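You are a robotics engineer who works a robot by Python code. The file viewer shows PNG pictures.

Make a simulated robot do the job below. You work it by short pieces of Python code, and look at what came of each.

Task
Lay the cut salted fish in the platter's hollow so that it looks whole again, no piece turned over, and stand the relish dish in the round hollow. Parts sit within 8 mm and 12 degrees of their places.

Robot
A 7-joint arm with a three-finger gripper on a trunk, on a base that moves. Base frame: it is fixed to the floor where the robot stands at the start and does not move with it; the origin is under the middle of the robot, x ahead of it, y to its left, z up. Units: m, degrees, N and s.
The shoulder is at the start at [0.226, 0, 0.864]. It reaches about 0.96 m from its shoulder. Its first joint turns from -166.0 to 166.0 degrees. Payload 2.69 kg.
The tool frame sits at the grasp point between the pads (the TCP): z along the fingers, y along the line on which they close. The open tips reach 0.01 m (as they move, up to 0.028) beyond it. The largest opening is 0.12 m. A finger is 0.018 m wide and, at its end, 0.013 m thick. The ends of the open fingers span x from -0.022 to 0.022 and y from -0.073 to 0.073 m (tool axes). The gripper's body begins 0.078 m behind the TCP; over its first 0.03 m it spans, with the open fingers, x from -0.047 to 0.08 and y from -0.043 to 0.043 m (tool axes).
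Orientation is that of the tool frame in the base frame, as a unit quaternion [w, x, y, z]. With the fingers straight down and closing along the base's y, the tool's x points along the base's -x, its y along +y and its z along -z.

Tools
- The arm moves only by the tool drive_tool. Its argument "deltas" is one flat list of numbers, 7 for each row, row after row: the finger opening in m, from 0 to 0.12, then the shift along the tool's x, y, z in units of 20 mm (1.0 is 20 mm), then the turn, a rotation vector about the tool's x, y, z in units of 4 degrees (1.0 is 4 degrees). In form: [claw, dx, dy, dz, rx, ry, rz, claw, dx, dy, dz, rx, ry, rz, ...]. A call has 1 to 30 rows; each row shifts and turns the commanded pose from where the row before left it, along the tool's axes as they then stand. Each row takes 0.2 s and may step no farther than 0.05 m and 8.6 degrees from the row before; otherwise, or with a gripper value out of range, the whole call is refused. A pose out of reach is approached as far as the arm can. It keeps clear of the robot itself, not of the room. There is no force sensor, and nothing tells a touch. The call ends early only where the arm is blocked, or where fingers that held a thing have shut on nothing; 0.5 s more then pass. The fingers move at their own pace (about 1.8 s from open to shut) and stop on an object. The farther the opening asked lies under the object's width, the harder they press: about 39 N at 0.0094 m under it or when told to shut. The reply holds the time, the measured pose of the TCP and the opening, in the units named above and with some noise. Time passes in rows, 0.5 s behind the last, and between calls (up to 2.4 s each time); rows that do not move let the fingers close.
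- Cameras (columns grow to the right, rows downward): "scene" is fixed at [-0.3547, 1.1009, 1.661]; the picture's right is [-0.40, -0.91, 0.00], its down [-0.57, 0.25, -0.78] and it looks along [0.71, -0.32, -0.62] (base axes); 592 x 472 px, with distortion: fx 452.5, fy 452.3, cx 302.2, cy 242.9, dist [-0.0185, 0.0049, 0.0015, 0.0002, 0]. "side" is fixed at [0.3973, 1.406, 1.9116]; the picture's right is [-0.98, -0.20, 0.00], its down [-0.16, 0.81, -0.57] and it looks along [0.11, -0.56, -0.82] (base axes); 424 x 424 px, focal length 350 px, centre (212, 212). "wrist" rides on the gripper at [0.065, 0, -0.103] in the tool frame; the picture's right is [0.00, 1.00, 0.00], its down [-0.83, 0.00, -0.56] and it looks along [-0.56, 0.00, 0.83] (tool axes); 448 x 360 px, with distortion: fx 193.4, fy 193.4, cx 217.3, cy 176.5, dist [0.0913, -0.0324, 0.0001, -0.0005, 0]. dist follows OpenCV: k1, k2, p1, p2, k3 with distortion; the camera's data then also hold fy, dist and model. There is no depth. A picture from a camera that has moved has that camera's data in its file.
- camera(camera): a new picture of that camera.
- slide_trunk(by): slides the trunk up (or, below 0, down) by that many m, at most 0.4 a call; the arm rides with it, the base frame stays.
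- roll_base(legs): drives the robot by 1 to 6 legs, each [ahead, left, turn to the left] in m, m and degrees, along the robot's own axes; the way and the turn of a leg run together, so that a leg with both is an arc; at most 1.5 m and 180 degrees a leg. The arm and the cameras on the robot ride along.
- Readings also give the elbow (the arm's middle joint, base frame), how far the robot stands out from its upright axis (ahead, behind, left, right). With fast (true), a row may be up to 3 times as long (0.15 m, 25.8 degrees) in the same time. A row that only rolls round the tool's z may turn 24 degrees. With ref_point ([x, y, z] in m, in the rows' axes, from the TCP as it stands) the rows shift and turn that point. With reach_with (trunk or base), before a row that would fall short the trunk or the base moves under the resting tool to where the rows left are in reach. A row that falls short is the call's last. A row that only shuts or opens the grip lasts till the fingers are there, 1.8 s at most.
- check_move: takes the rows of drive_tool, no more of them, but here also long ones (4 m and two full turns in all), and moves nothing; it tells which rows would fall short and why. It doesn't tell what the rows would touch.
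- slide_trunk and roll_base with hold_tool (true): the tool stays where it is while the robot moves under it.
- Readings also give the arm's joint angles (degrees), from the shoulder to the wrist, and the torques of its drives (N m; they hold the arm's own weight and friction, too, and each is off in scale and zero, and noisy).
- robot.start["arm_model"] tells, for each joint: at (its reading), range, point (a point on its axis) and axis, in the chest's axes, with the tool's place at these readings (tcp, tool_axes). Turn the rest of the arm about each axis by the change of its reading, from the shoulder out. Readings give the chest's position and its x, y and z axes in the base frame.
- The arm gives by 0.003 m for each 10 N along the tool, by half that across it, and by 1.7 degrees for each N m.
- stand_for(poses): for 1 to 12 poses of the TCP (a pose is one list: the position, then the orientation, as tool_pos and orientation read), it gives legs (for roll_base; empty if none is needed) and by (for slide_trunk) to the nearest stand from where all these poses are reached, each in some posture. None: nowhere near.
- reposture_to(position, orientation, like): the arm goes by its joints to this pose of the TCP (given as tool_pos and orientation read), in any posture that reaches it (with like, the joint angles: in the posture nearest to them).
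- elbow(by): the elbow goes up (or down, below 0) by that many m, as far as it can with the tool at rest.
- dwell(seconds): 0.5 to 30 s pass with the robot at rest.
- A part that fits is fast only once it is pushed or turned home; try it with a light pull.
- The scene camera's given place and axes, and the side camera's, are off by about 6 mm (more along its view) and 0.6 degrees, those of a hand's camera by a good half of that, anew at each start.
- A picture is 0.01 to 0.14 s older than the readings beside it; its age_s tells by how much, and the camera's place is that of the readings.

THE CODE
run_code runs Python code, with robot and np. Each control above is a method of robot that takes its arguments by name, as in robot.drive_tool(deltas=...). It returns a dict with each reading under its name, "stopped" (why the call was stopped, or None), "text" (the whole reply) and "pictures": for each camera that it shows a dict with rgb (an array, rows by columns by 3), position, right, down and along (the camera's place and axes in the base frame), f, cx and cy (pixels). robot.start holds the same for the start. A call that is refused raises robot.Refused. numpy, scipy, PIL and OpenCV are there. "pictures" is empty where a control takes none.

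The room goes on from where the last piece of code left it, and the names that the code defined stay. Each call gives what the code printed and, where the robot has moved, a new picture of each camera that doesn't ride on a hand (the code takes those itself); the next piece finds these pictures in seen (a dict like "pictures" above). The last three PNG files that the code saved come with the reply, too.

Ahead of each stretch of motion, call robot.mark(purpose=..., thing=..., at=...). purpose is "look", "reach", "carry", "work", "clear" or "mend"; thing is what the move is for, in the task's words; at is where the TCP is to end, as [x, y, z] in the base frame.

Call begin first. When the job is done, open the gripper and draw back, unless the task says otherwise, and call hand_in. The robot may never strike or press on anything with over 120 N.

Request:
begin()

```text
The code runs in /workdir/runs/start0.
time_s: 0.0
tool_pos: [0.1429, 0.396, 1.0173]
orientation: [-0.002, 0.0, 1.0, 0.001]
opening: 0.12
joint angles: [-44.6, 123.8, -59.3, 89.5, -52.3, 115.2, -27.5]
joint torques: [-1.2, 13.05, 6.25, -2.61, 0.04, -0.32, 0.26]
elbow: [0.4088, 0.2252, 1.0798]
trunk travel left (down, up): [-0.441, 0.172]
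robot x, y, heading: [-0.002, -0.0024, -0.1]
stands out: [0.477, 0.306, 0.478, 0.306]
chest position: [0.1253, -0.0011, 0.8636]
chest axes: [[1.0, 0.0, 0.0], [0.0, 1.0, 0.0], [0.0, 0.0, 1.0]]
at 0 s; pictures: scene, side
```

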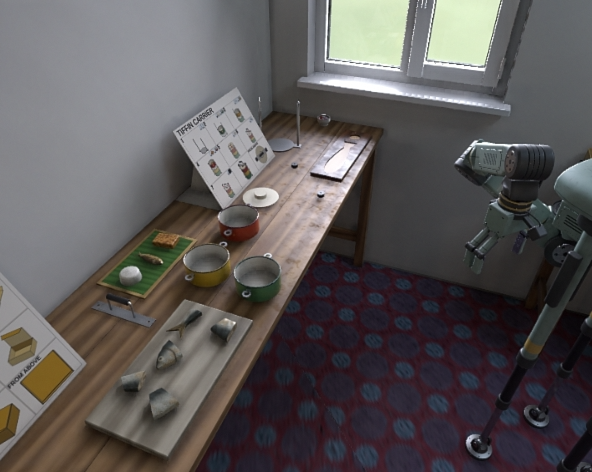

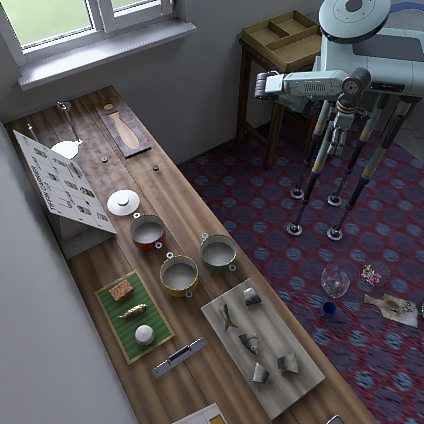

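```python
import numpy as np, cv2, json, os
from PIL import Image
s=robot.start
print({k:v for k,v in s.items() if k not in('pictures',)})
for c,p in s['pictures'].items():
    print(c,{k:v for k,v in p.items() if k!='rgb'})
    im=Image.fromarray(p['rgb']); im.resize((im.width*3,im.height*3),Image.BICUBIC).save(c+'_big.png')
print(os.listdir('.'))
```

```text
{'stopped': None, 'text': 'time_s: 0.0\ntool_pos: [0.1429, 0.396, 1.0173]\norientation: [-0.002, 0.0, 1.0, 0.001]\nopening: 0.12\njoint angles: [-44.6, 123.8, -59.3, 89.5, -52.3, 115.2, -27.5]\njoint torques: [-1.2, 13.05, 6.25, -2.61, 0.04, -0.32, 0.26]\nelbow: [0.4088, 0.2252, 1.0798]\ntrunk travel left (down, up): [-0.441, 0.172]\nrobot x, y, heading: [-0.002, -0.0024, -0.1]\nstands out: [0.477, 0.306, 0.478, 0.306]\nchest position: [0.1253, -0.0011, 0.8636]\nchest axes: [[1.0, 0.0, 0.0], [0.0, 1.0, 0.0], [0.0, 0.0, 1.0]]', 'time_s': 0.0, 'tool_pos': [0.1429, 0.396, 1.0173], 'orientation': [-0.002, 0.0, 1.0, 0.001], 'opening': 0.12, 'joint angles': [-44.6, 123.8, -59.3, 89.5, -52.3, 115.2, -27.5], 'joint torques': [-1.2, 13.05, 6.25, -2.61, 0.04, -0.32, 0.26], 'elbow': [0.4088, 0.2252, 1.0798], 'trunk travel left (down, up)': [-0.441, 0.172], 'robot x, y, heading': [-0.002, -0.0024, -0.1], 'stands out': [0.477, 0.306, 0.478, 0.306], 'chest position': [0.1253, -0.0011, 0.8636], 'chest axes': [[1.0, 0.0, 0.0], [0.0, 1.0, 0.0], [0.0, 0.0, 1.0]], 'arm_model': {'at': [-44.6, 123.76, -59.31, 89.55, -52.32, 115.16, -27.55], 'range': [[-164.0, 164.0], [-66.0, 124.0], [-147.0, 147.0], [2.0, 147.0], [-164.0, 164.0], [-115.0, 115.0], [-172.0, 172.0]], 'point': [[0.1, 0.0, 0.1], [0.1, 0.0, 0.0], [0.1639, 0.0631, 0.06], [0.2847, 0.2247, 0.215], [0.2135, 0.2933, 0.2839], [0.0174, 0.3956, 0.3888], [0.0171, 0.3957, 0.3188]], 'axis':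 [[0.0, 0.0, -1.0], [0.7022, -0.712, 0.0], [0.5919, 0.5838, 0.5557], [0.0182, -0.699, 0.7149], [-0.8011, 0.4177, 0.4287], [-0.4624, -0.8867, -0.0001], [-0.0034, 0.0019, -1.0]], 'slides': [False, False, False, False, False, False, False], 'tcp': [0.0166, 0.396, 0.1535], 'tool_axes': [[-1.0, -0.0002, 0.0034], [-0.0001, 1.0, 0.0019], [-0.0034, 0.0019, -1.0]]}}
scene {'position': array([-0.3547,  1.1009,  1.661 ]), 'right': array([-0.4048, -0.9144,  0.    ]), 'down': array([-0.5701,  0.2524, -0.7818]), 'along': array([ 0.7149, -0.3164, -0.6235]), 'f': 452.5, 'cx': 302.2, 'cy': 242.9, 'fy': 452.3, 'dist': array([-0.0185,  0.0049,  0.0015,  0.0002,  0.    ]), 'model': 'radial', 'age_s': 0.046}
wrist {'position': array([0.0785, 0.3965, 1.1198]), 'right': array([-0.0036,  1.    ,  0.0015]), 'down': array([0.8331, 0.0022, 0.5531]), 'along': array([ 0.5531,  0.0033, -0.8331]), 'f': 193.4, 'cx': 217.3, 'cy': 176.5, 'fy': 193.4, 'dist': array([ 0.0913, -0.0324,  0.0001, -0.0005,  0.    ]), 'model': 'radial', 'age_s': 0.027}
side {'position': array([0.3973, 1.406 , 1.9116]), 'right': array([-0.9806, -0.196 ,  0.    ]), 'down': array([-0.161 ,  0.8058, -0.5699]), 'along': array([ 0.1117, -0.5589, -0.8217]), 'f': 349.7, 'cx': 212.0, 'cy': 212.0, 'age_s': 0.096}
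['now.json', '.link', '.new', 'wrist_big.png', '.mark', 'side_big.png', '.shown', 'printed.txt', 'scene_big.png', 'pics']
at 0 s; pictures: scene_big.png, wrist_big.png, side_big.png
```

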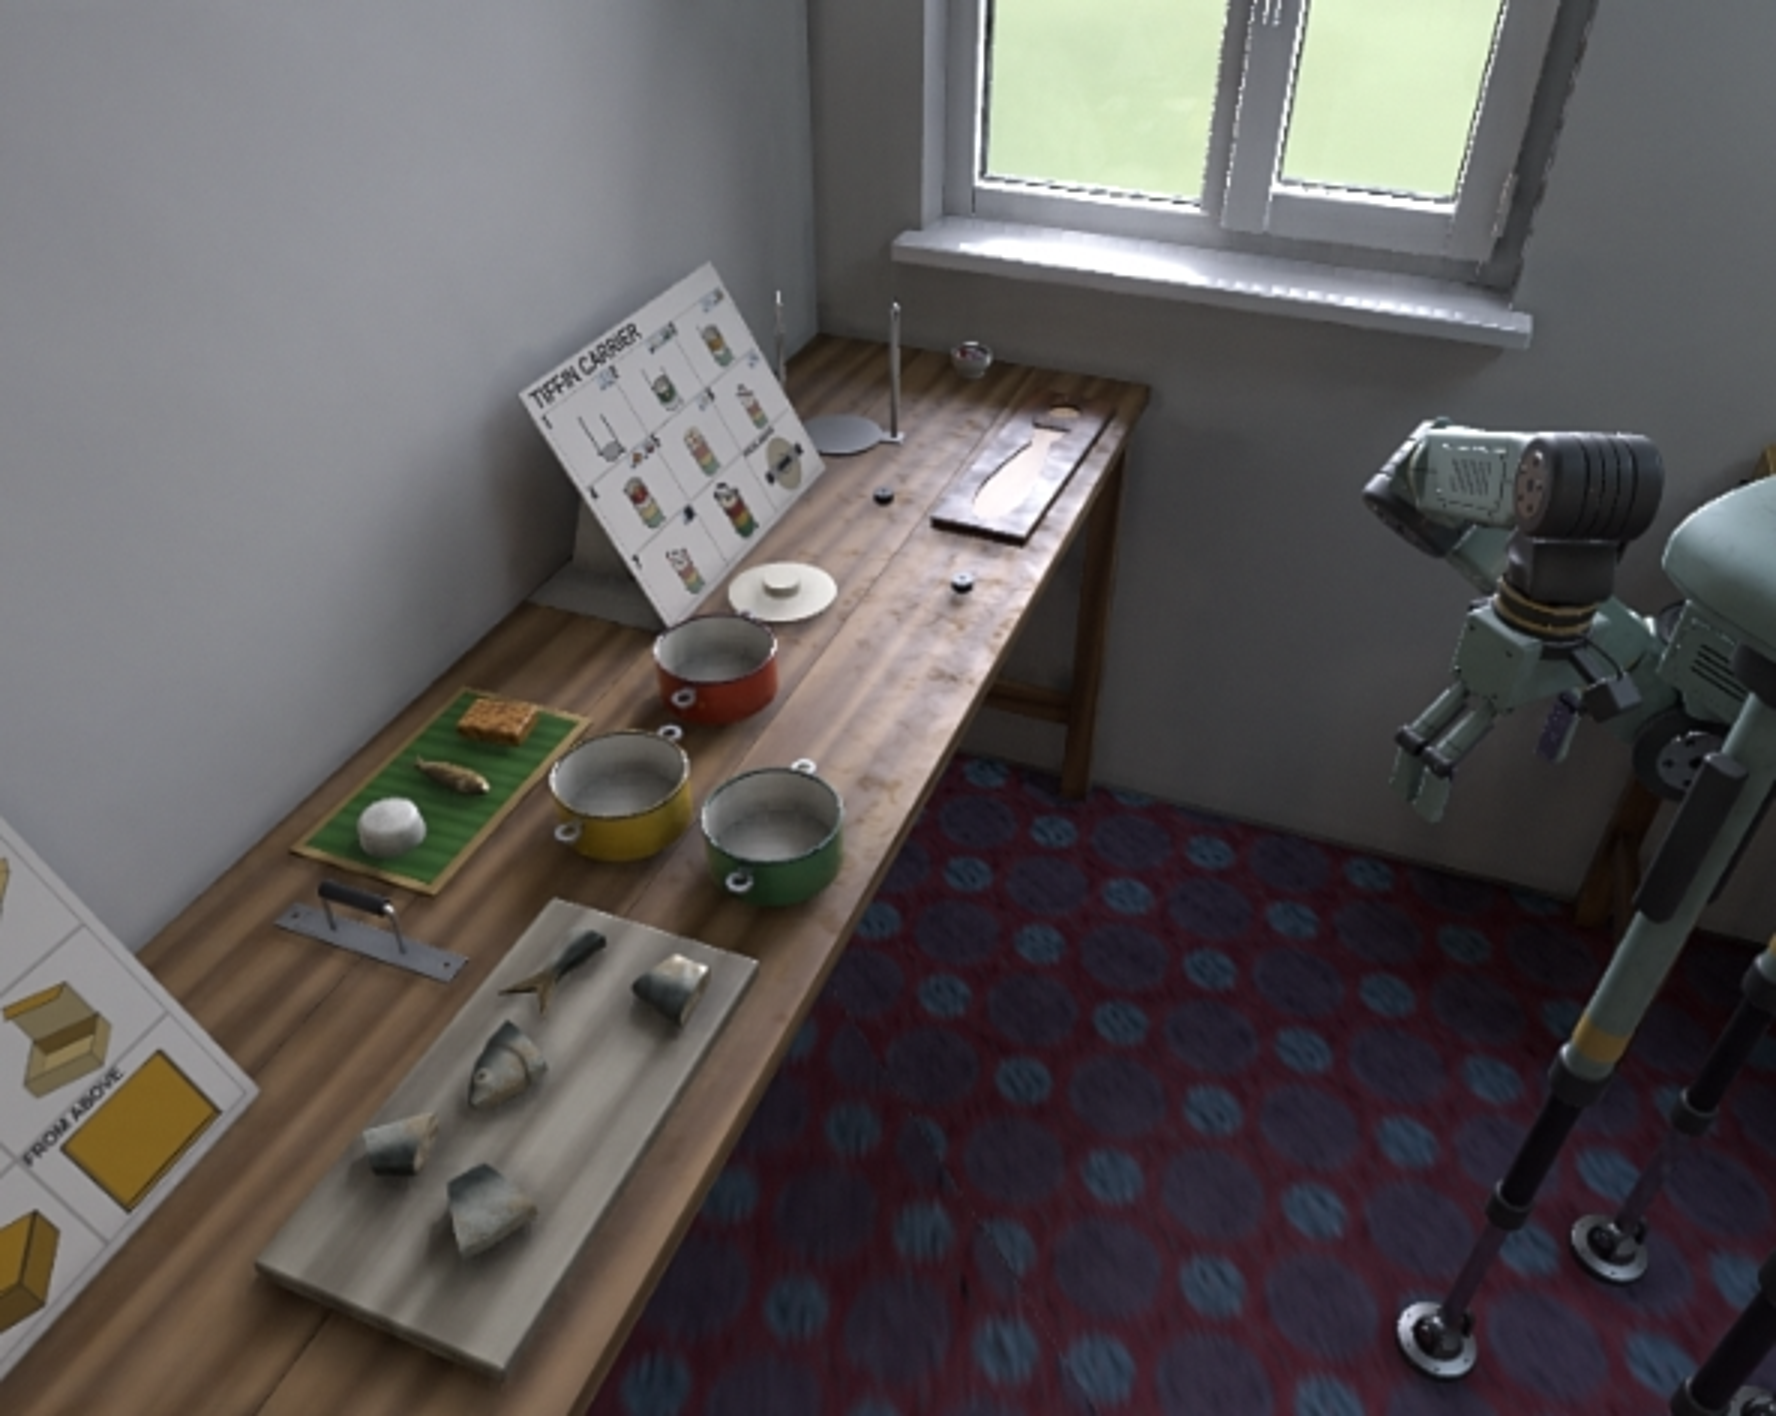

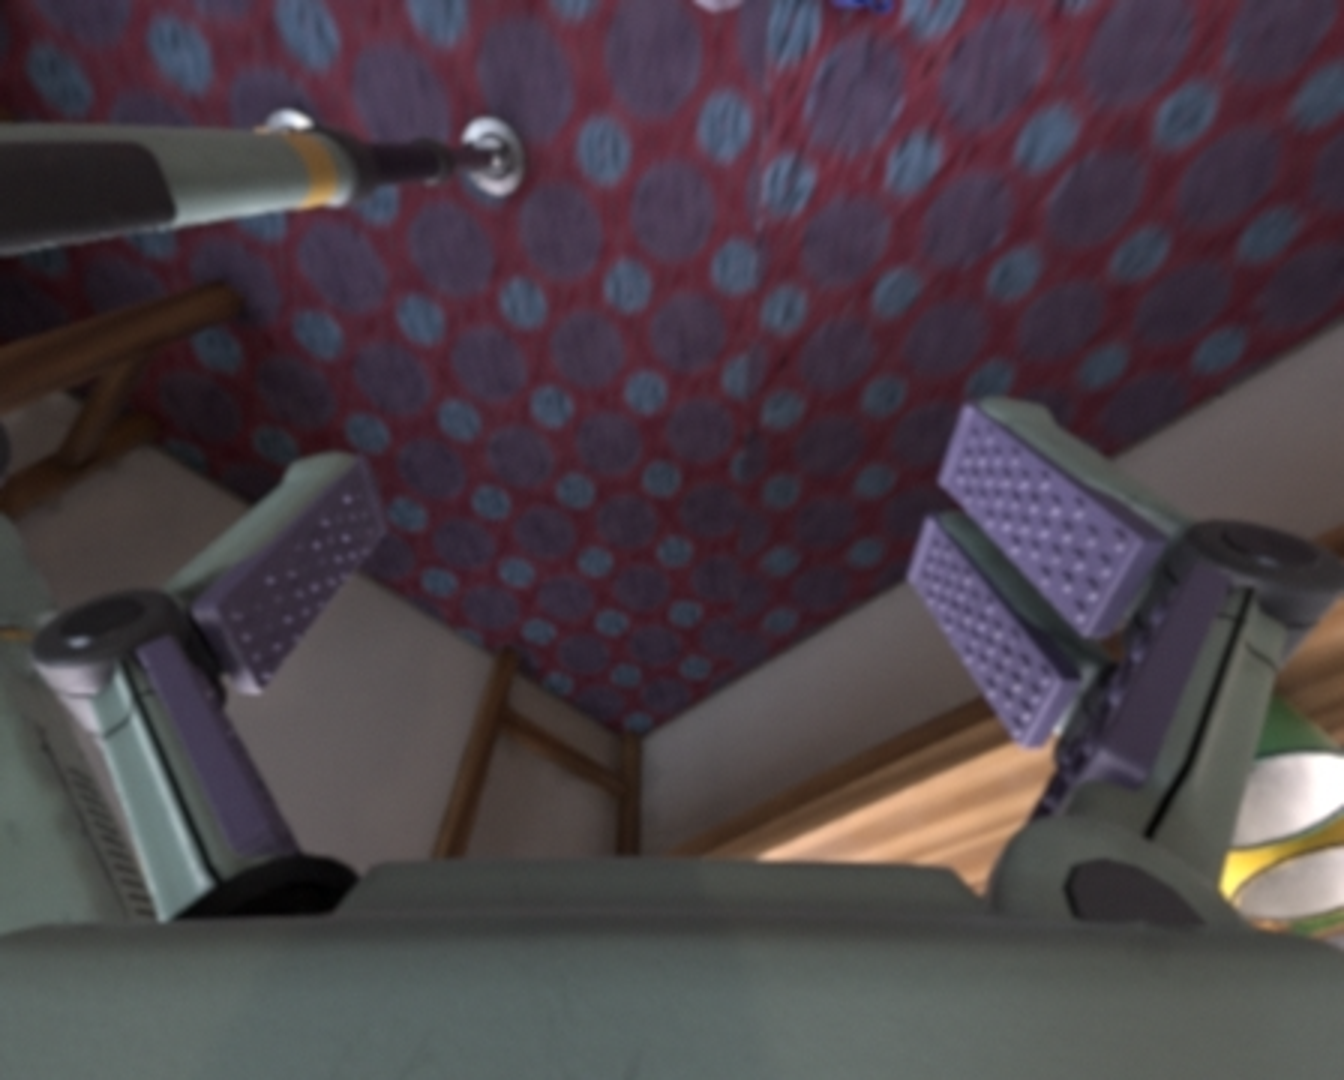

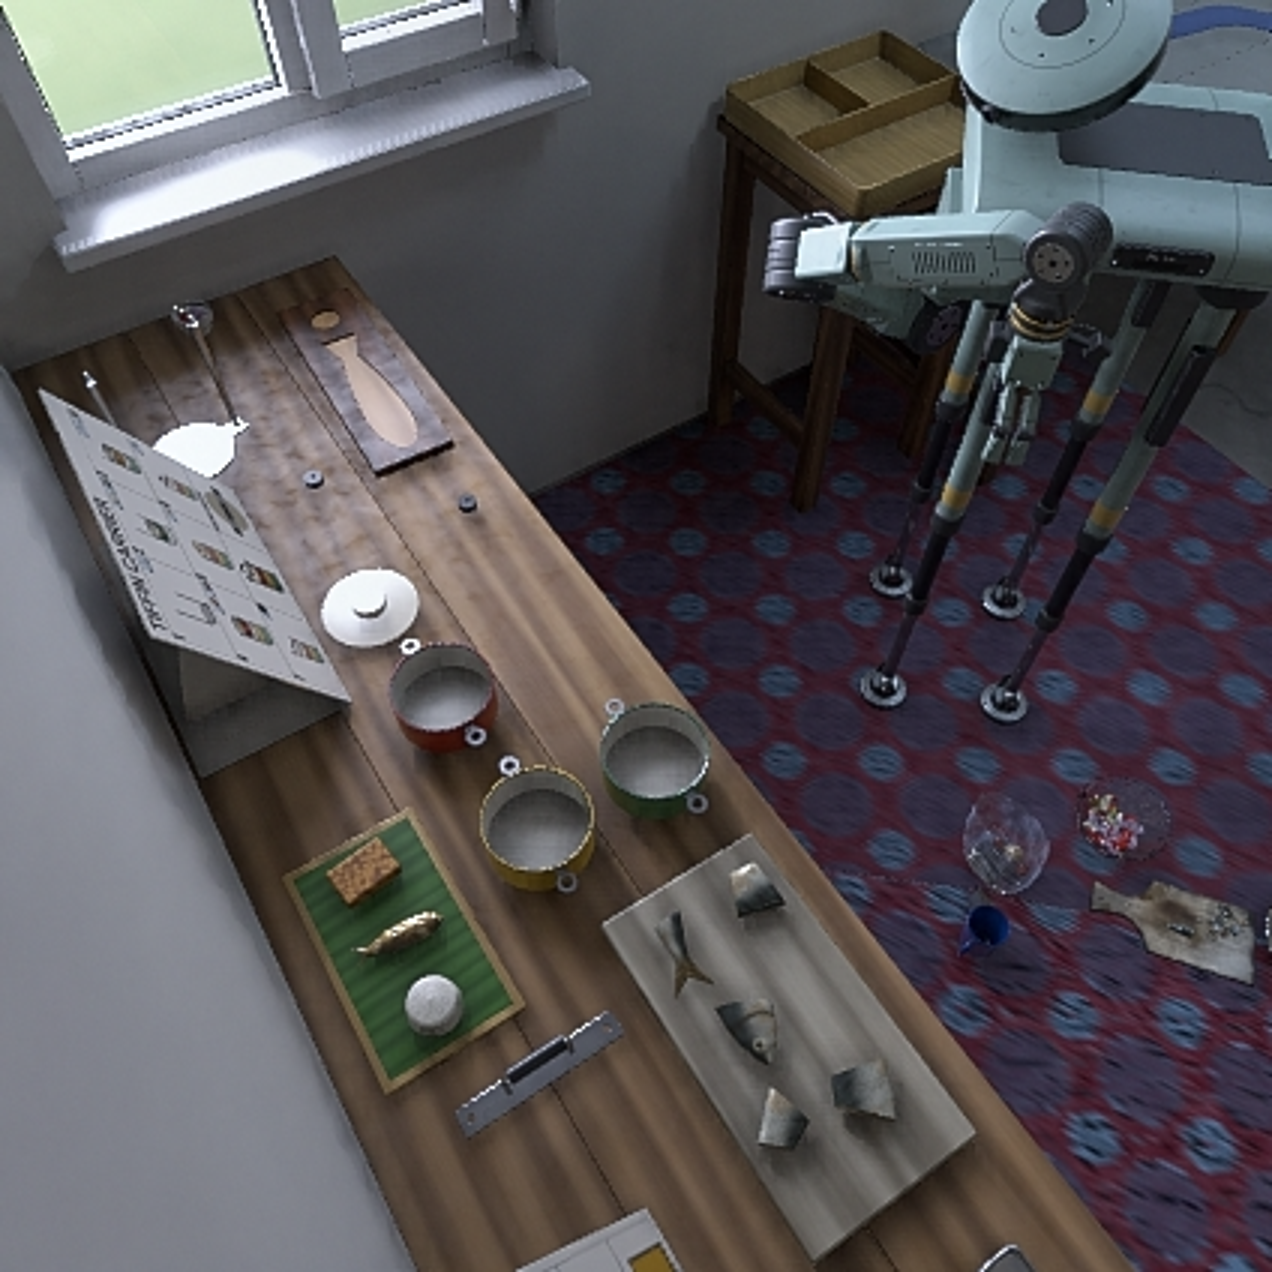

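```python
from scipy.spatial.transform import Rotation as Rot
from scipy.optimize import least_squares
np.set_printoptions(precision=4,suppress=True,linewidth=160)
def Kof(p): return np.array([[p['f'],0,p['cx']],[0,p.get('fy',p['f']),p['cy']],[0,0,1.]])
def Dof(p): return np.array(p.get('dist',np.zeros(5)),float)
def Rof(p):
    M=np.array([p['right'],p['down'],p['along']],float).T
    u,_,vt=np.linalg.svd(M); return u@vt
def ray(p,uv):
    uv=np.array(uv,float).reshape(-1,1,2)
    n=cv2.undistortPointsIter(uv,Kof(p),Dof(p),None,None,(cv2.TERM_CRITERIA_COUNT|cv2.TERM_CRITERIA_EPS,50,1e-9)).reshape(-1,2) if hasattr(cv2,'undistortPointsIter') else cv2.undistortPoints(uv,Kof(p),Dof(p)).reshape(-1,2)
    d=np.c_[n,np.ones(len(n))]@Rof(p).T
    return d/np.linalg.norm(d,axis=1)[:,None]
def proj(p,X):
    X=np.array(X,float).reshape(-1,3)
    c=(X-p['position'])@Rof(p)
    x=c[:,0]/c[:,2];y=c[:,1]/c[:,2];k1,k2,p1,p2,k3=Dof(p);r2=x*x+y*y
    r2c=np.minimum(r2,2.6)
    g=1+k1*r2c+k2*r2c**2
    xd=x*g+2*p1*x*y+p2*(r2+2*x*x);yd=y*g+p1*(r2+2*y*y)+2*p2*x*y
    K=Kof(p)
    o=np.c_[xd*K[0,0]+K[0,2],yd*K[1,1]+K[1,2]]
    o[c[:,2]<=0]=-1e4
    return o
def onz(p,uv,z):
    d=ray(p,uv);t=(z-p['position'][2])/d[:,2];return p['position']+d*t[:,None]
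def tri(ps,uvs):
    A=np.zeros((3,3));b=np.zeros(3)
    for p,uv in zip(ps,uvs):
        d=ray(p,uv)[0];M=np.eye(3)-np.outer(d,d);A+=M;b+=M@p['position']
    X=np.linalg.solve(A,b)
    return X,[ (proj(p,X)[0]-uv).round(1) for p,uv in zip(ps,uvs)]
def cam(c,n=1):
    L=[robot.camera(camera=c) for i in range(n)]
    P=[l['pictures'][c] for l in L]
    p=dict(P[-1]);p['rgb']=np.mean([q['rgb'].astype(np.float32) for q in P],0)
    for k in('position','right','down','along'): p[k]=np.mean([q[k] for q in P],0)
    p['reply']={k:v for k,v in L[-1].items() if k!='pictures'}
    return p
def crop(p,box,sc,name,gain=1,gamma=1):
    im=Image.fromarray((255*np.clip(p['rgb']*gain/255.,0,1)**gamma).astype(np.uint8)).crop(box)
    im=im.resize((im.width*sc,im.height*sc),Image.BICUBIC)
    if name: im.save(name)
    return im
S0=cam('scene',4);D0=cam('side',4)
print(S0['reply'])
b=lambda u,v:np.array([(u+.5)/3-.5,(v+.5)/3-.5])
pairs={'board1':((556,899),(603,923)),'board2':((757,960),(750,834)),'board3':((503,1368),(974,1134)),'board4':((256,1264),(816,1258)),
'plat1':((932,517),(376,472)),'plat2':((1024,538),(453,441)),'tabcorner':((1150,386),(336,255)),'dish':((971,352),(192,316)),'nut1':((883,492),(313,477)),'nut2':((962,579),(467,501)),
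'mat1':((466,688),(284,877)),'mat2':((592,718),(410,807)),'mat3':((436,894),(525,1004)),'mat4':((290,850),(388,1091)),'rod1':((896,303),(187,315)),'rod2':((779,292),(86,372)),'sill':((1531,316),(590,82)),'sill0':((893,243),(54,241)),'card1':((709,262),(39,389)),'card2':((519,395),(152,637)),'ring':((804,766),(614,708)),'ring2':((739,881),(698,803))}
for k,(a,c) in pairs.items(): print(k,*tri([S0,D0],[b(*a),b(*c)]))
for k,c in {'glass':(1005,860),'cup':(985,935),'bowl':(1122,825),'cb':(1095,895),'cb2':(1250,980),'foot1':(883,688),'foot2':(1003,702),'foot3':(891,580),'foot4':(1003,600),'leg':(805,508),'leg2':(718,422),'leg3':(912,455)}.items(): print(k,onz(D0,b(*c),0.0))
crop(S0,(80,290,270,465),7,'a.png');crop(D0,(195,270,335,424),8,'b.png');crop(D0,(290,230,424,350),8,'c.png',1.6)
```

```text
{'stopped': None, 'text': 'taken', 'taken': ''}
board1 [0.506  1.0427 0.8343] [array([ 1.1, -1. ]), array([0.1, 1.2])]
board2 [0.369  0.9117 0.8368] [array([ 0.5, -0.5]), array([0. , 0.5])]
board3 [0.1204 1.1663 0.8285] [array([-0.7,  0.6]), array([-0.2, -0.6])]
board4 [0.256  1.2998 0.8303] [array([ 0.7, -0.5]), array([0.1, 0.6])]
plat1 [0.949  0.4875 0.8464] [array([ 1.1, -1.3]), array([-0. ,  1.5])]
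plat2 [0.863  0.4075 0.8447] [array([ 1.1, -1.4]), array([-0.1,  1.5])]
tabcorner [1.1784 0.0352 0.8415] [array([ 1.4, -1.9]), array([-0. ,  2.1])]
dish [1.319  0.2559 0.8725] [array([ 0.9, -1.2]), array([0. , 1.4])]
nut1 [1.0292 0.5165 0.8479] [array([ 1.3, -1.6]), array([-0. ,  1.8])]
nut2 [0.8108 0.5135 0.845 ] [array([ 1.2, -1.5]), array([-0. ,  1.6])]
mat1 [0.8574 1.0592 0.824 ] [array([ 1.4, -1.2]), array([-0. ,  1.8])]
mat2 [0.7486 0.9535 0.8281] [array([ 1.2, -1.1]), array([0. , 1.4])]
mat3 [0.5671 1.1359 0.8214] [array([ 1.1, -0.8]), array([0.1, 1.2])]
mat4 [0.6749 1.245  0.8239] [array([ 1.9, -1.4]), array([0.1, 2.2])]
rod1 [1.1917 0.426  1.0202] [array([ 1.6, -2.3]), array([0.1, 2.7])]
rod2 [1.2589 0.5599 1.03  ] [array([ 1.3, -1.8]), array([0.1, 2.3])]
sill [ 0.8052 -0.2467  1.0296] [array([ 0.2, -0.3]), array([-0. ,  0.3])]
sill0 [1.4442 0.3164 1.0109] [array([ 2.4, -3.9]), array([0.4, 4.8])]
card1 [1.2404 0.6528 1.0879] [array([ 1.3, -1.9]), array([0.1, 2.5])]
card2 [0.9656 0.9387 1.0809] [array([ 1.2, -1.3]), array([-0. ,  1.9])]
ring [0.5448 0.8034 0.8694] [array([ 0.7, -0.7]), array([0. , 0.8])]
ring2 [0.43   0.9029 0.8683] [array([ 0.9, -0.9]), array([0.1, 1. ])]
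glass [[-0.143   0.4808  0.    ]]
cup [[-0.1067  0.6383  0.    ]]
bowl [[-0.3693  0.3609  0.    ]]
cb [[-0.3102  0.5191  0.    ]]
cb2 [[-0.5773  0.6286  0.    ]]
foot1 [[0.1136 0.133  0.    ]]
foot2 [[-0.1389  0.1183  0.    ]]
foot3 [[ 0.1145 -0.1656  0.    ]]
foot4 [[-0.1386 -0.1575  0.    ]]
leg [[ 0.3324 -0.3472  0.    ]]
leg2 [[ 0.5844 -0.5984  0.    ]]
leg3 [[ 0.0868 -0.5775 -0.    ]]
at 0 s; pictures: a.png, b.png, c.png
```

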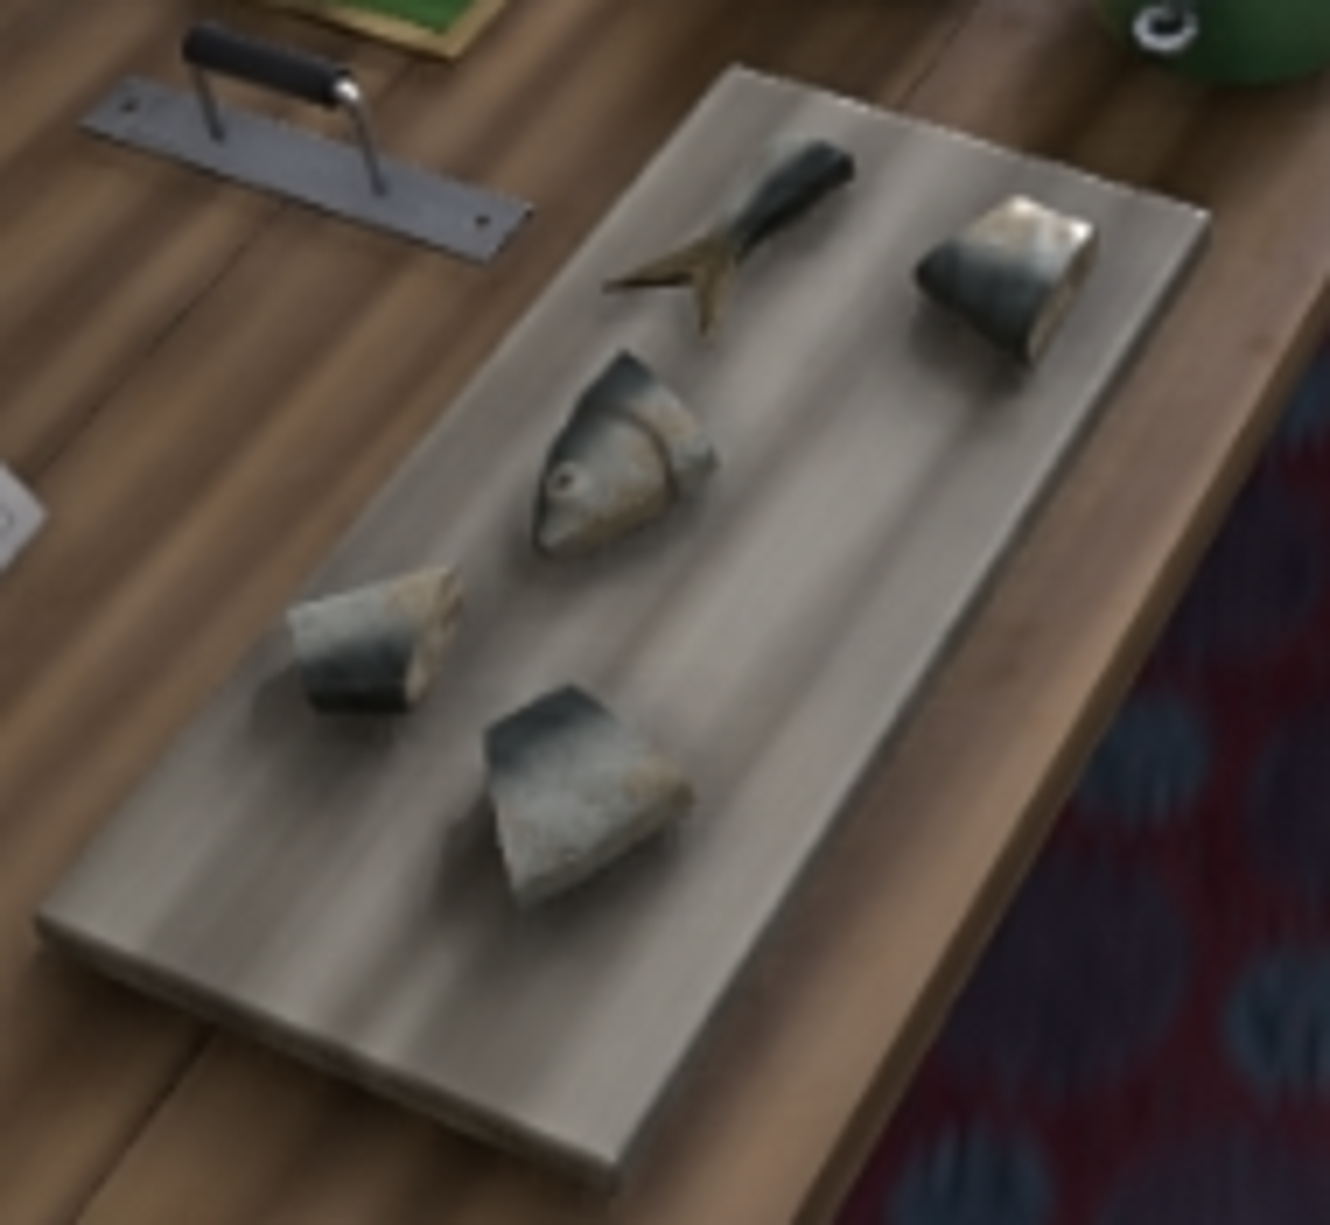

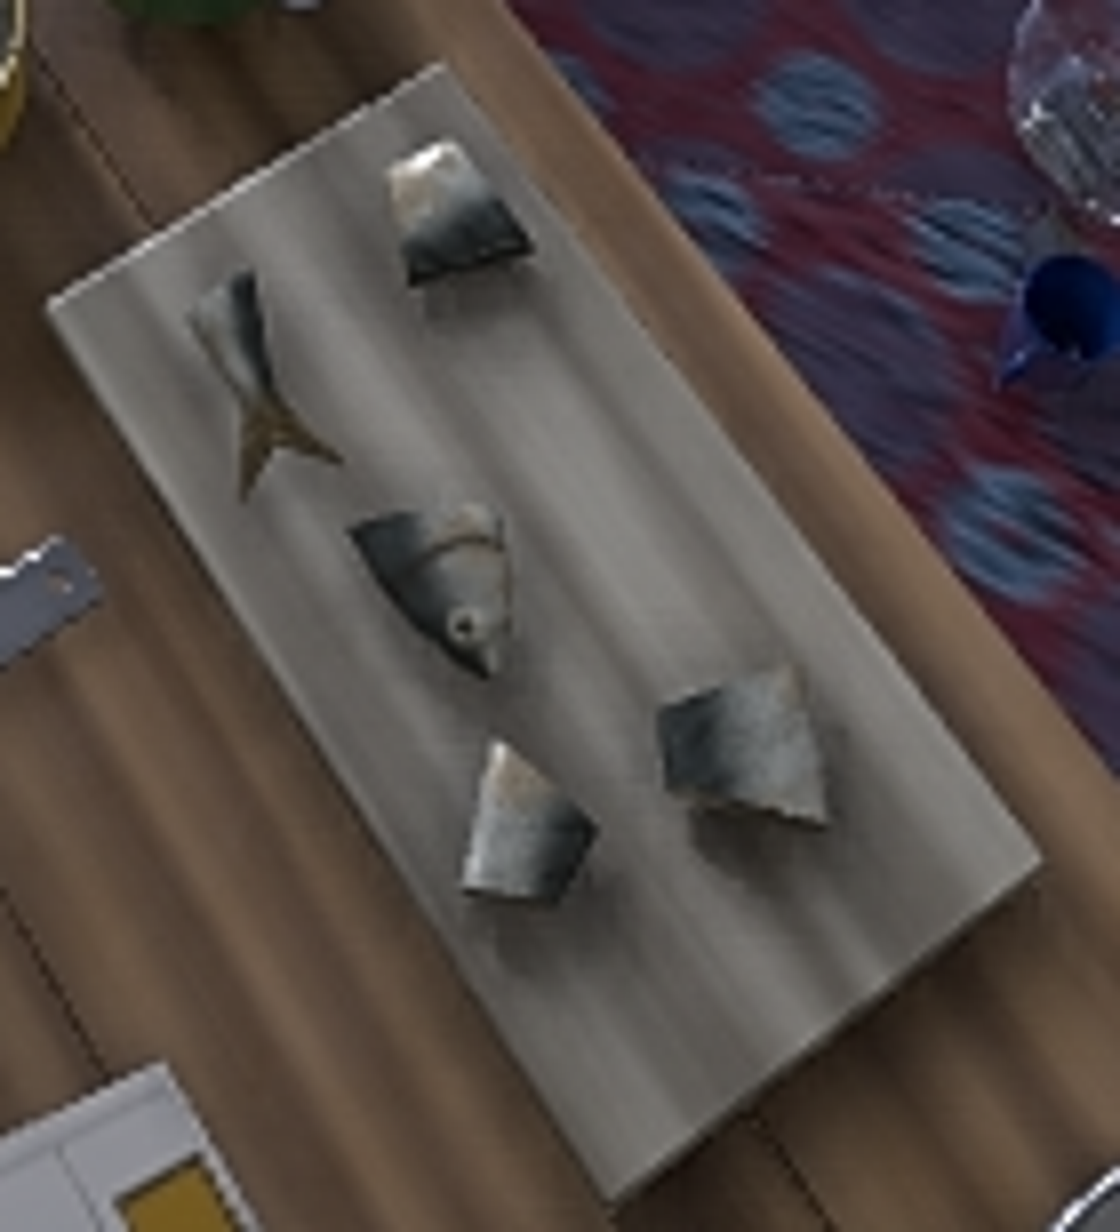

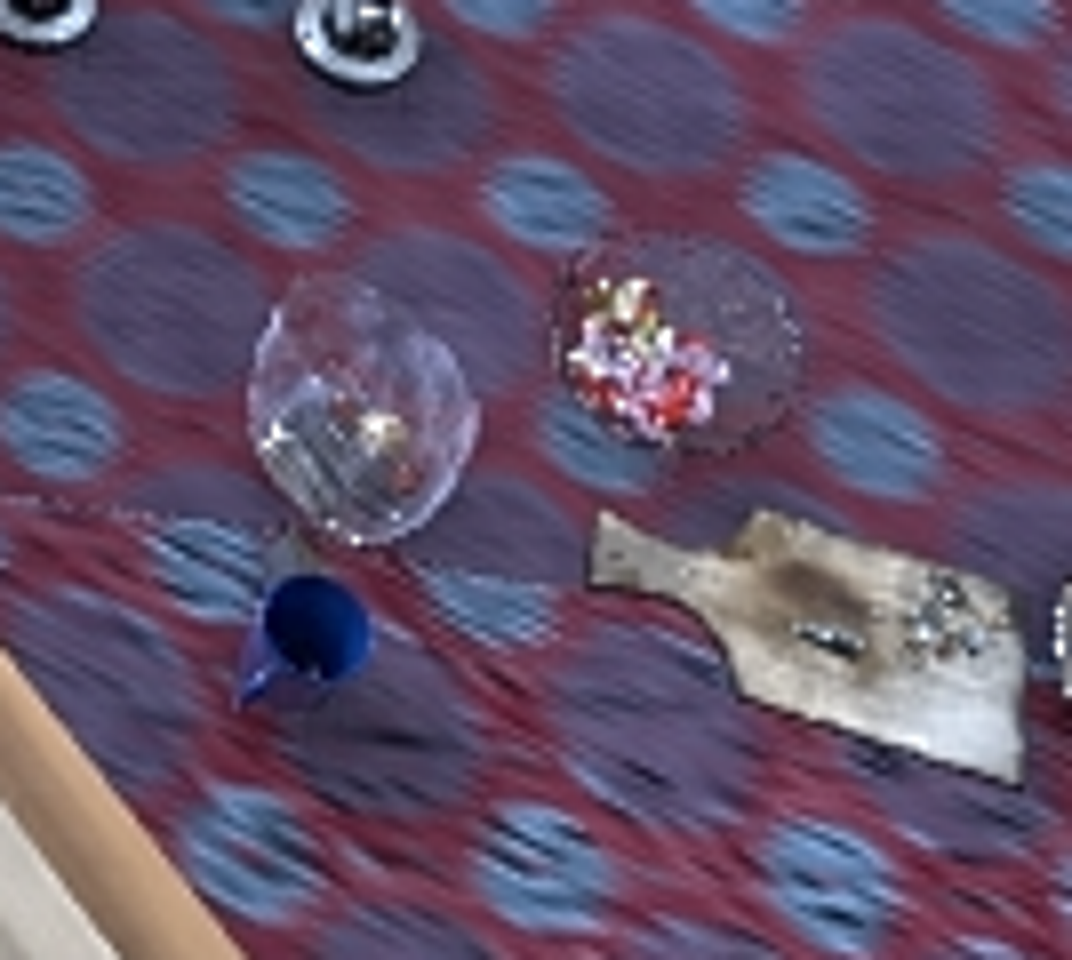

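```python
TH=np.radians(44.3)
V=np.array([np.cos(TH),np.sin(TH),0]);U=np.array([np.sin(TH),-np.cos(TH),0]);Z=np.array([0,0,1.])
TB=np.array([U,V,Z]).T   # table (u right, v into table) -> base
def t2b(x): return np.array(x,float)@TB.T
def b2t(x): return np.array(x,float)@TB
from PIL import ImageDraw
def ortho(p,u0,u1,v0,v1,z,res,name=None,grid=0.05,gain=1,gamma=1):
    us=np.arange(u0,u1,res);vs=np.arange(v1,v0,-res)
    uu,vv=np.meshgrid(us,vs)
    X=t2b(np.c_[uu.ravel(),vv.ravel(),np.full(uu.size,z)])
    m=proj(p,X).astype(np.float32).reshape(len(vs),len(us),2)
    o=cv2.remap(p['rgb'].astype(np.float32),m[...,0],m[...,1],cv2.INTER_CUBIC)
    im=Image.fromarray((255*np.clip(o*gain/255,0,1)**gamma).astype(np.uint8))
    if grid:
        d=ImageDraw.Draw(im)
        gu=np.arange(np.ceil(u0/grid),np.floor(u1/grid)+1)*grid;gv=np.arange(np.ceil(v0/grid),np.floor(v1/grid)+1)*grid
        for a in gu:
            d.text(((a-u0)/res+2,0),'%.2f'%a,fill=(255,255,0))
            for c in gv:
                x=(a-u0)/res;y=(v1-c)/res
                d.line((x-3,y,x+3,y),fill=(0,255,255));d.line((x,y-3,x,y+3),fill=(0,255,255))
        for c in gv: d.text((0,(v1-c)/res),'%.2f'%c,fill=(255,255,0))
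    if name: im.save(name)
    return im
def stack(ims,name,vert=True):
    W=max(i.width for i in ims) if vert else sum(i.width for i in ims);H=sum(i.height for i in ims) if vert else max(i.height for i in ims)
    o=Image.new('RGB',(W,H));k=0
    for i in ims:
        o.paste(i,(0,k) if vert else (k,0));k+=i.height if vert else i.width
    if name:o.save(name)
    return o
for k,(a,c) in pairs.items(): print(k,b2t(tri([S0,D0],[b(*a),b(*c)])[0]))
for k,c in {'glass':(1005,860),'cup':(985,935),'bowl':(1122,825),'leg':(805,508),'leg2':(718,422)}.items(): print(k,b2t(onz(D0,b(*c),0.0)))
print('tool',b2t(s['tool_pos']))
stack([ortho(S0,-0.9,1.0,0.75,1.45,0.83,0.00125,grid=.1),ortho(D0,-0.9,1.0,0.75,1.45,0.83,0.00125,grid=.1)],'a.png')
stack([crop(S0,(295,100,395,195),8,None),crop(D0,(50,80,165,175),8,None)],'b.png',False)
W0=s['pictures']['wrist']
stack([ortho(p,-1.0,1.0,-0.5,1.3,0.0,0.004,grid=.2,gain=1.6) for p in (S0,D0,W0)],'c.png',False)
```

```text
board1 [-0.3929  1.0904  0.8343]
board2 [-0.3948  0.9008  0.8368]
board3 [-0.7507  0.9007  0.8285]
board4 [-0.7515  1.091   0.8303]
plat1 [0.3139 1.0196 0.8464]
plat2 [0.3111 0.9023 0.8447]
tabcorner [0.7979 0.868  0.8415]
dish [0.7381 1.1227 0.8725]
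nut1 [0.3492 1.0973 0.8479]
nut2 [0.1987 0.9389 0.845 ]
mat1 [-0.1593  1.3534  0.824 ]
mat2 [-0.1596  1.2017  0.8281]
mat3 [-0.4169  1.1992  0.8214]
mat4 [-0.4197  1.3525  0.8239]
rod1 [0.5274 1.1505 1.0202]
rod2 [0.4786 1.292  1.03  ]
sill [0.7389 0.404  1.0296]
sill0 [0.7822 1.2546 1.0109]
card1 [0.3991 1.3437 1.0879]
card2 [0.0026 1.3467 1.0809]
ring [-0.1945  0.951   0.8694]
ring2 [-0.3459  0.9383  0.8683]
glass [[-0.444   0.2334  0.    ]]
cup [[-0.5314  0.3695  0.    ]]
bowl [[-0.5162 -0.0123  0.    ]]
leg [[ 0.4806 -0.0046  0.    ]]
leg2 [[0.8364 0.0003 0.    ]]
tool [-0.1836  0.3788  1.0173]
at 0 s; pictures: a.png, b.png, c.png
```

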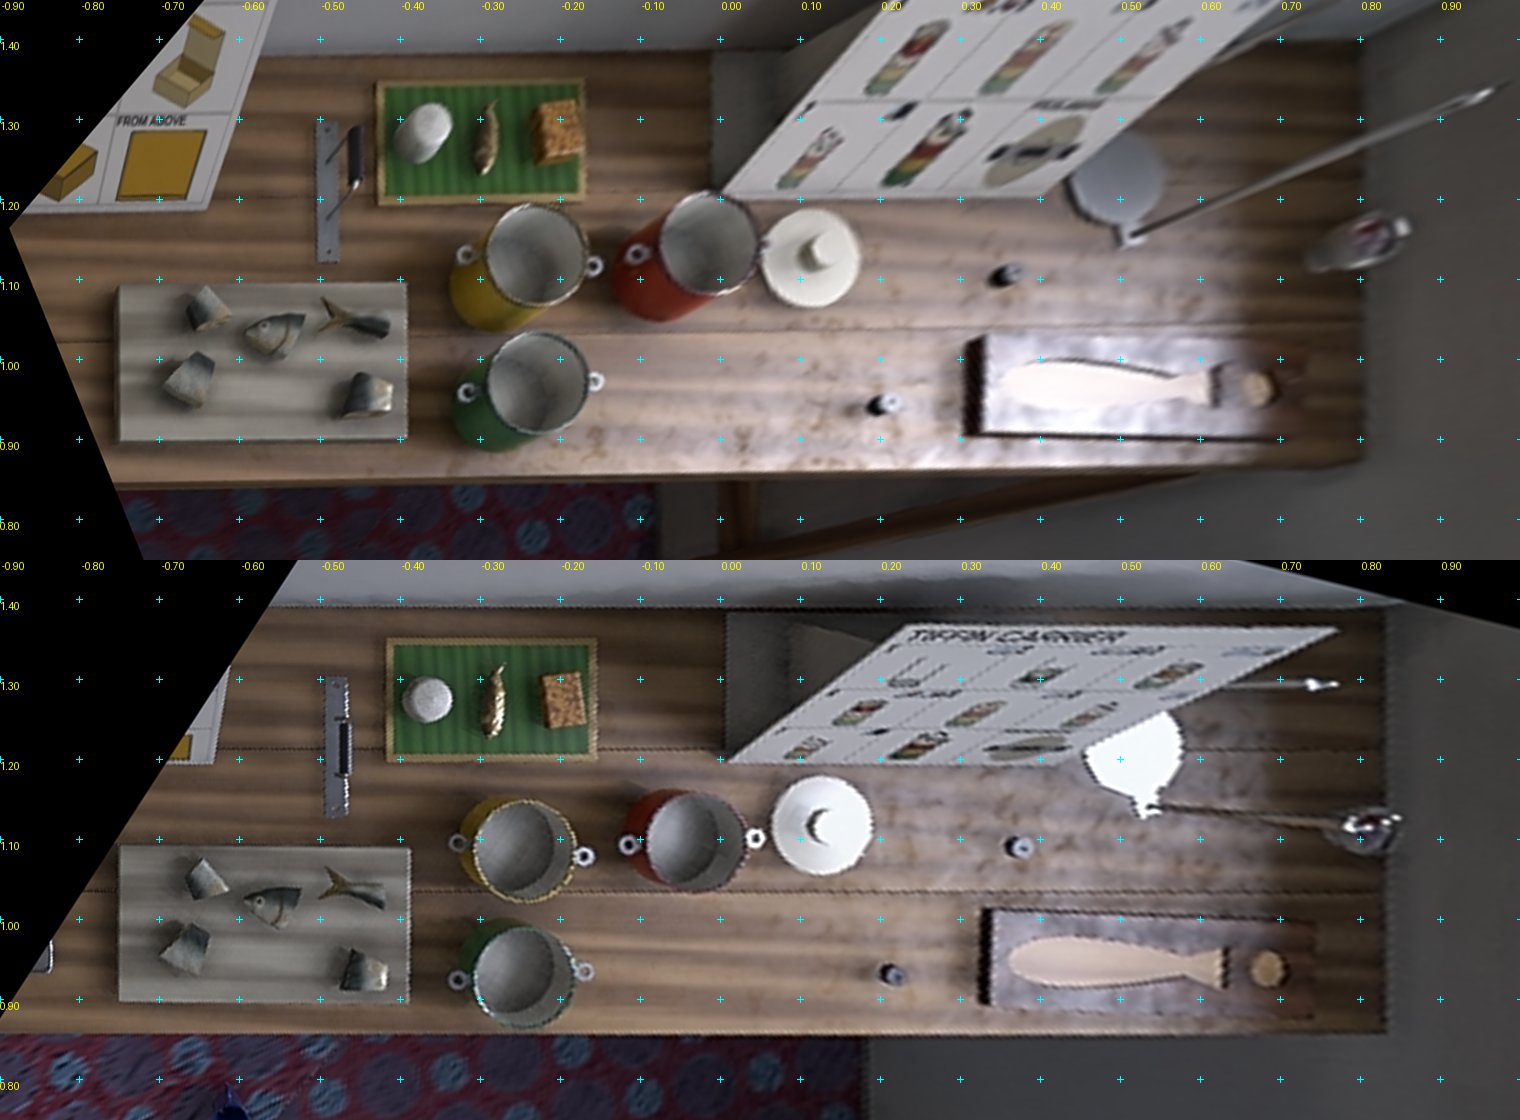

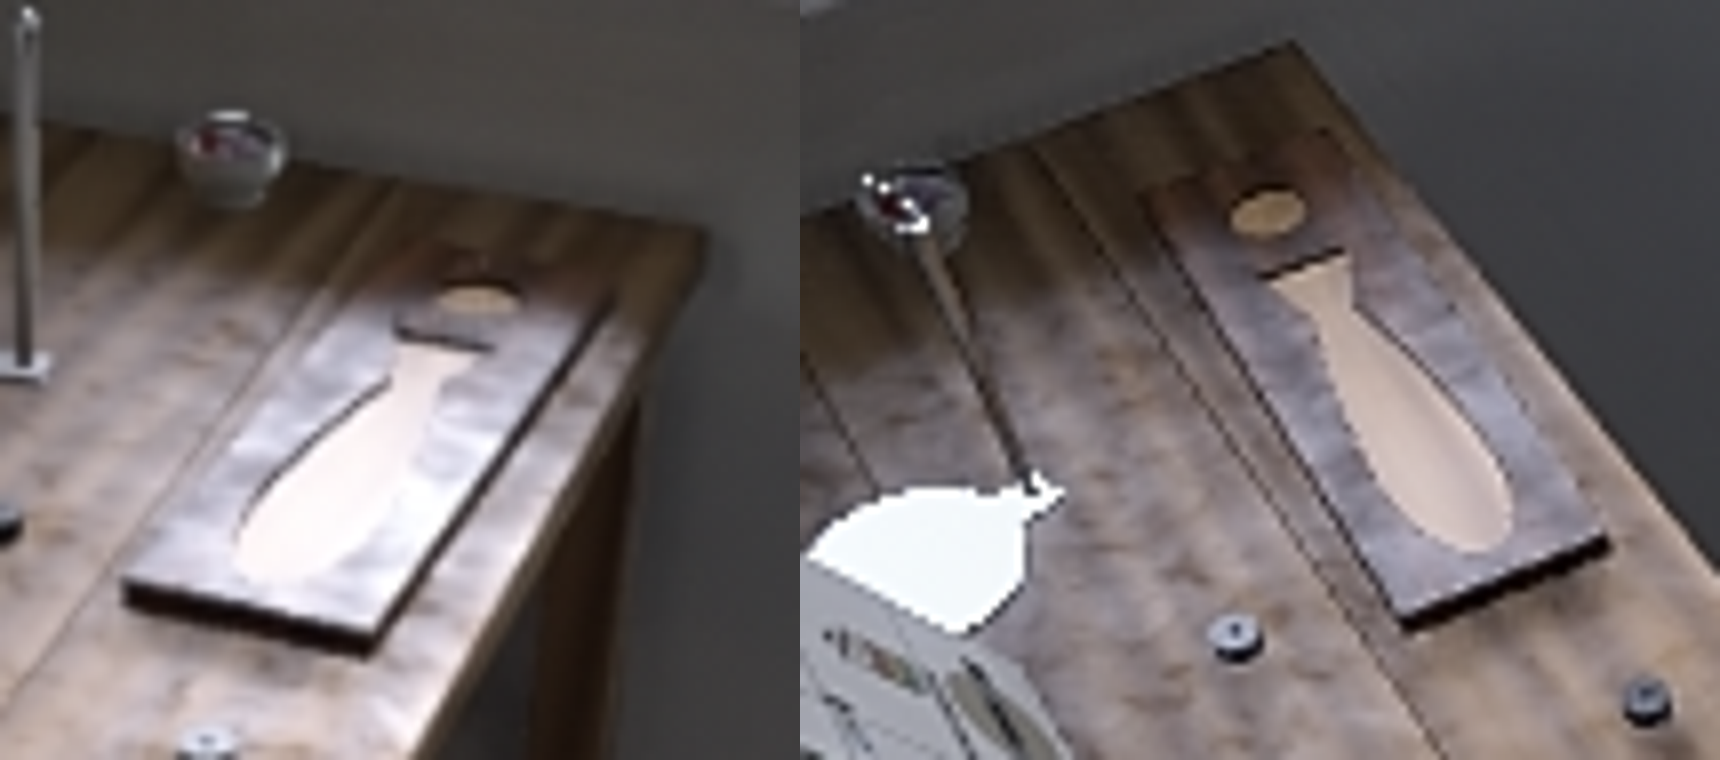

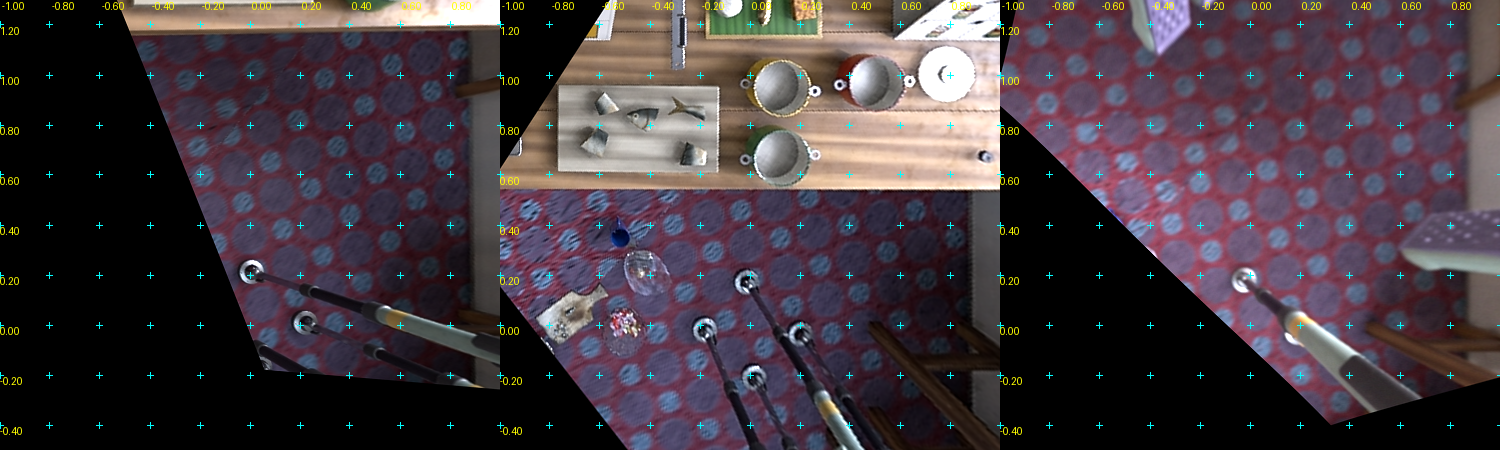

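```python
def show(r):
    print({k:v for k,v in r.items() if k not in('pictures','text','chest axes','arm_model')}); 
    if 'tool_pos' in r: print('tcp table',b2t(r['tool_pos']))
robot.mark(purpose='reach',thing='head piece of the salted fish',at=t2b([-0.548,1.025,0.85]).tolist())
r=robot.slide_trunk(by=0.16,hold_tool=True);show(r)
if not r['stopped']:
    tgt=t2b([-0.06,0.50,0])[:2];h=TH/2
    leg=np.array([[np.cos(h),np.sin(h)],[-np.sin(h),np.cos(h)]])@tgt/(np.sin(h)/h)
    print(tgt,leg)
    r=robot.roll_base(legs=[[float(leg[0]),float(leg[1]),44.3]]);show(r)
    print(r['pictures'].keys())
W1=cam('wrist',4);crop(W1,(0,0,448,360),3,'a.png')
```

```text
{'stopped': None, 'time_s': 2.9, 'tool_pos': [0.1428, 0.3973, 1.0169], 'orientation': [-0.002, 0.0, 1.0, 0.001], 'opening': 0.12, 'joint angles': [-40.0, 111.8, -68.2, 111.1, -61.4, 100.6, -21.8], 'joint torques': [-1.14, 14.3, 7.71, -2.18, 0.14, -0.2, 0.2], 'elbow': [0.4578, 0.2346, 1.1669], 'trunk travel left (down, up)': [-0.601, 0.012], 'robot x, y, heading': [-0.002, -0.0024, -0.1], 'stands out': [0.52, 0.306, 0.478, 0.306], 'chest position': [0.1258, -0.0004, 1.0217]}
tcp table [-0.1846  0.3797  1.0169]
[0.3159 0.3921] [0.4516 0.2503]
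{'stopped': None, 'time_s': 5.9, 'tool_pos': [0.1398, 0.7728, 1.0177], 'orientation': [-0.002, -0.376, 0.927, 0.0], 'opening': 0.12, 'joint angles': [-40.0, 111.9, -68.2, 111.1, -61.3, 100.6, -21.9], 'joint torques': [-0.65, 14.28, 7.31, -2.06, -0.08, -0.29, 0.3], 'elbow': [0.4743, 0.8794, 1.1686], 'trunk travel left (down, up)': [-0.599, 0.014], 'robot x, y, heading': [0.3129, 0.3908, 44.2], 'stands out': [0.52, 0.306, 0.478, 0.306], 'chest position': [0.403, 0.4777, 1.0237]}
tcp table [-0.4554  0.6398  1.0177]
dict_keys([])
at 6 s; pictures: scene, side, a.png
```

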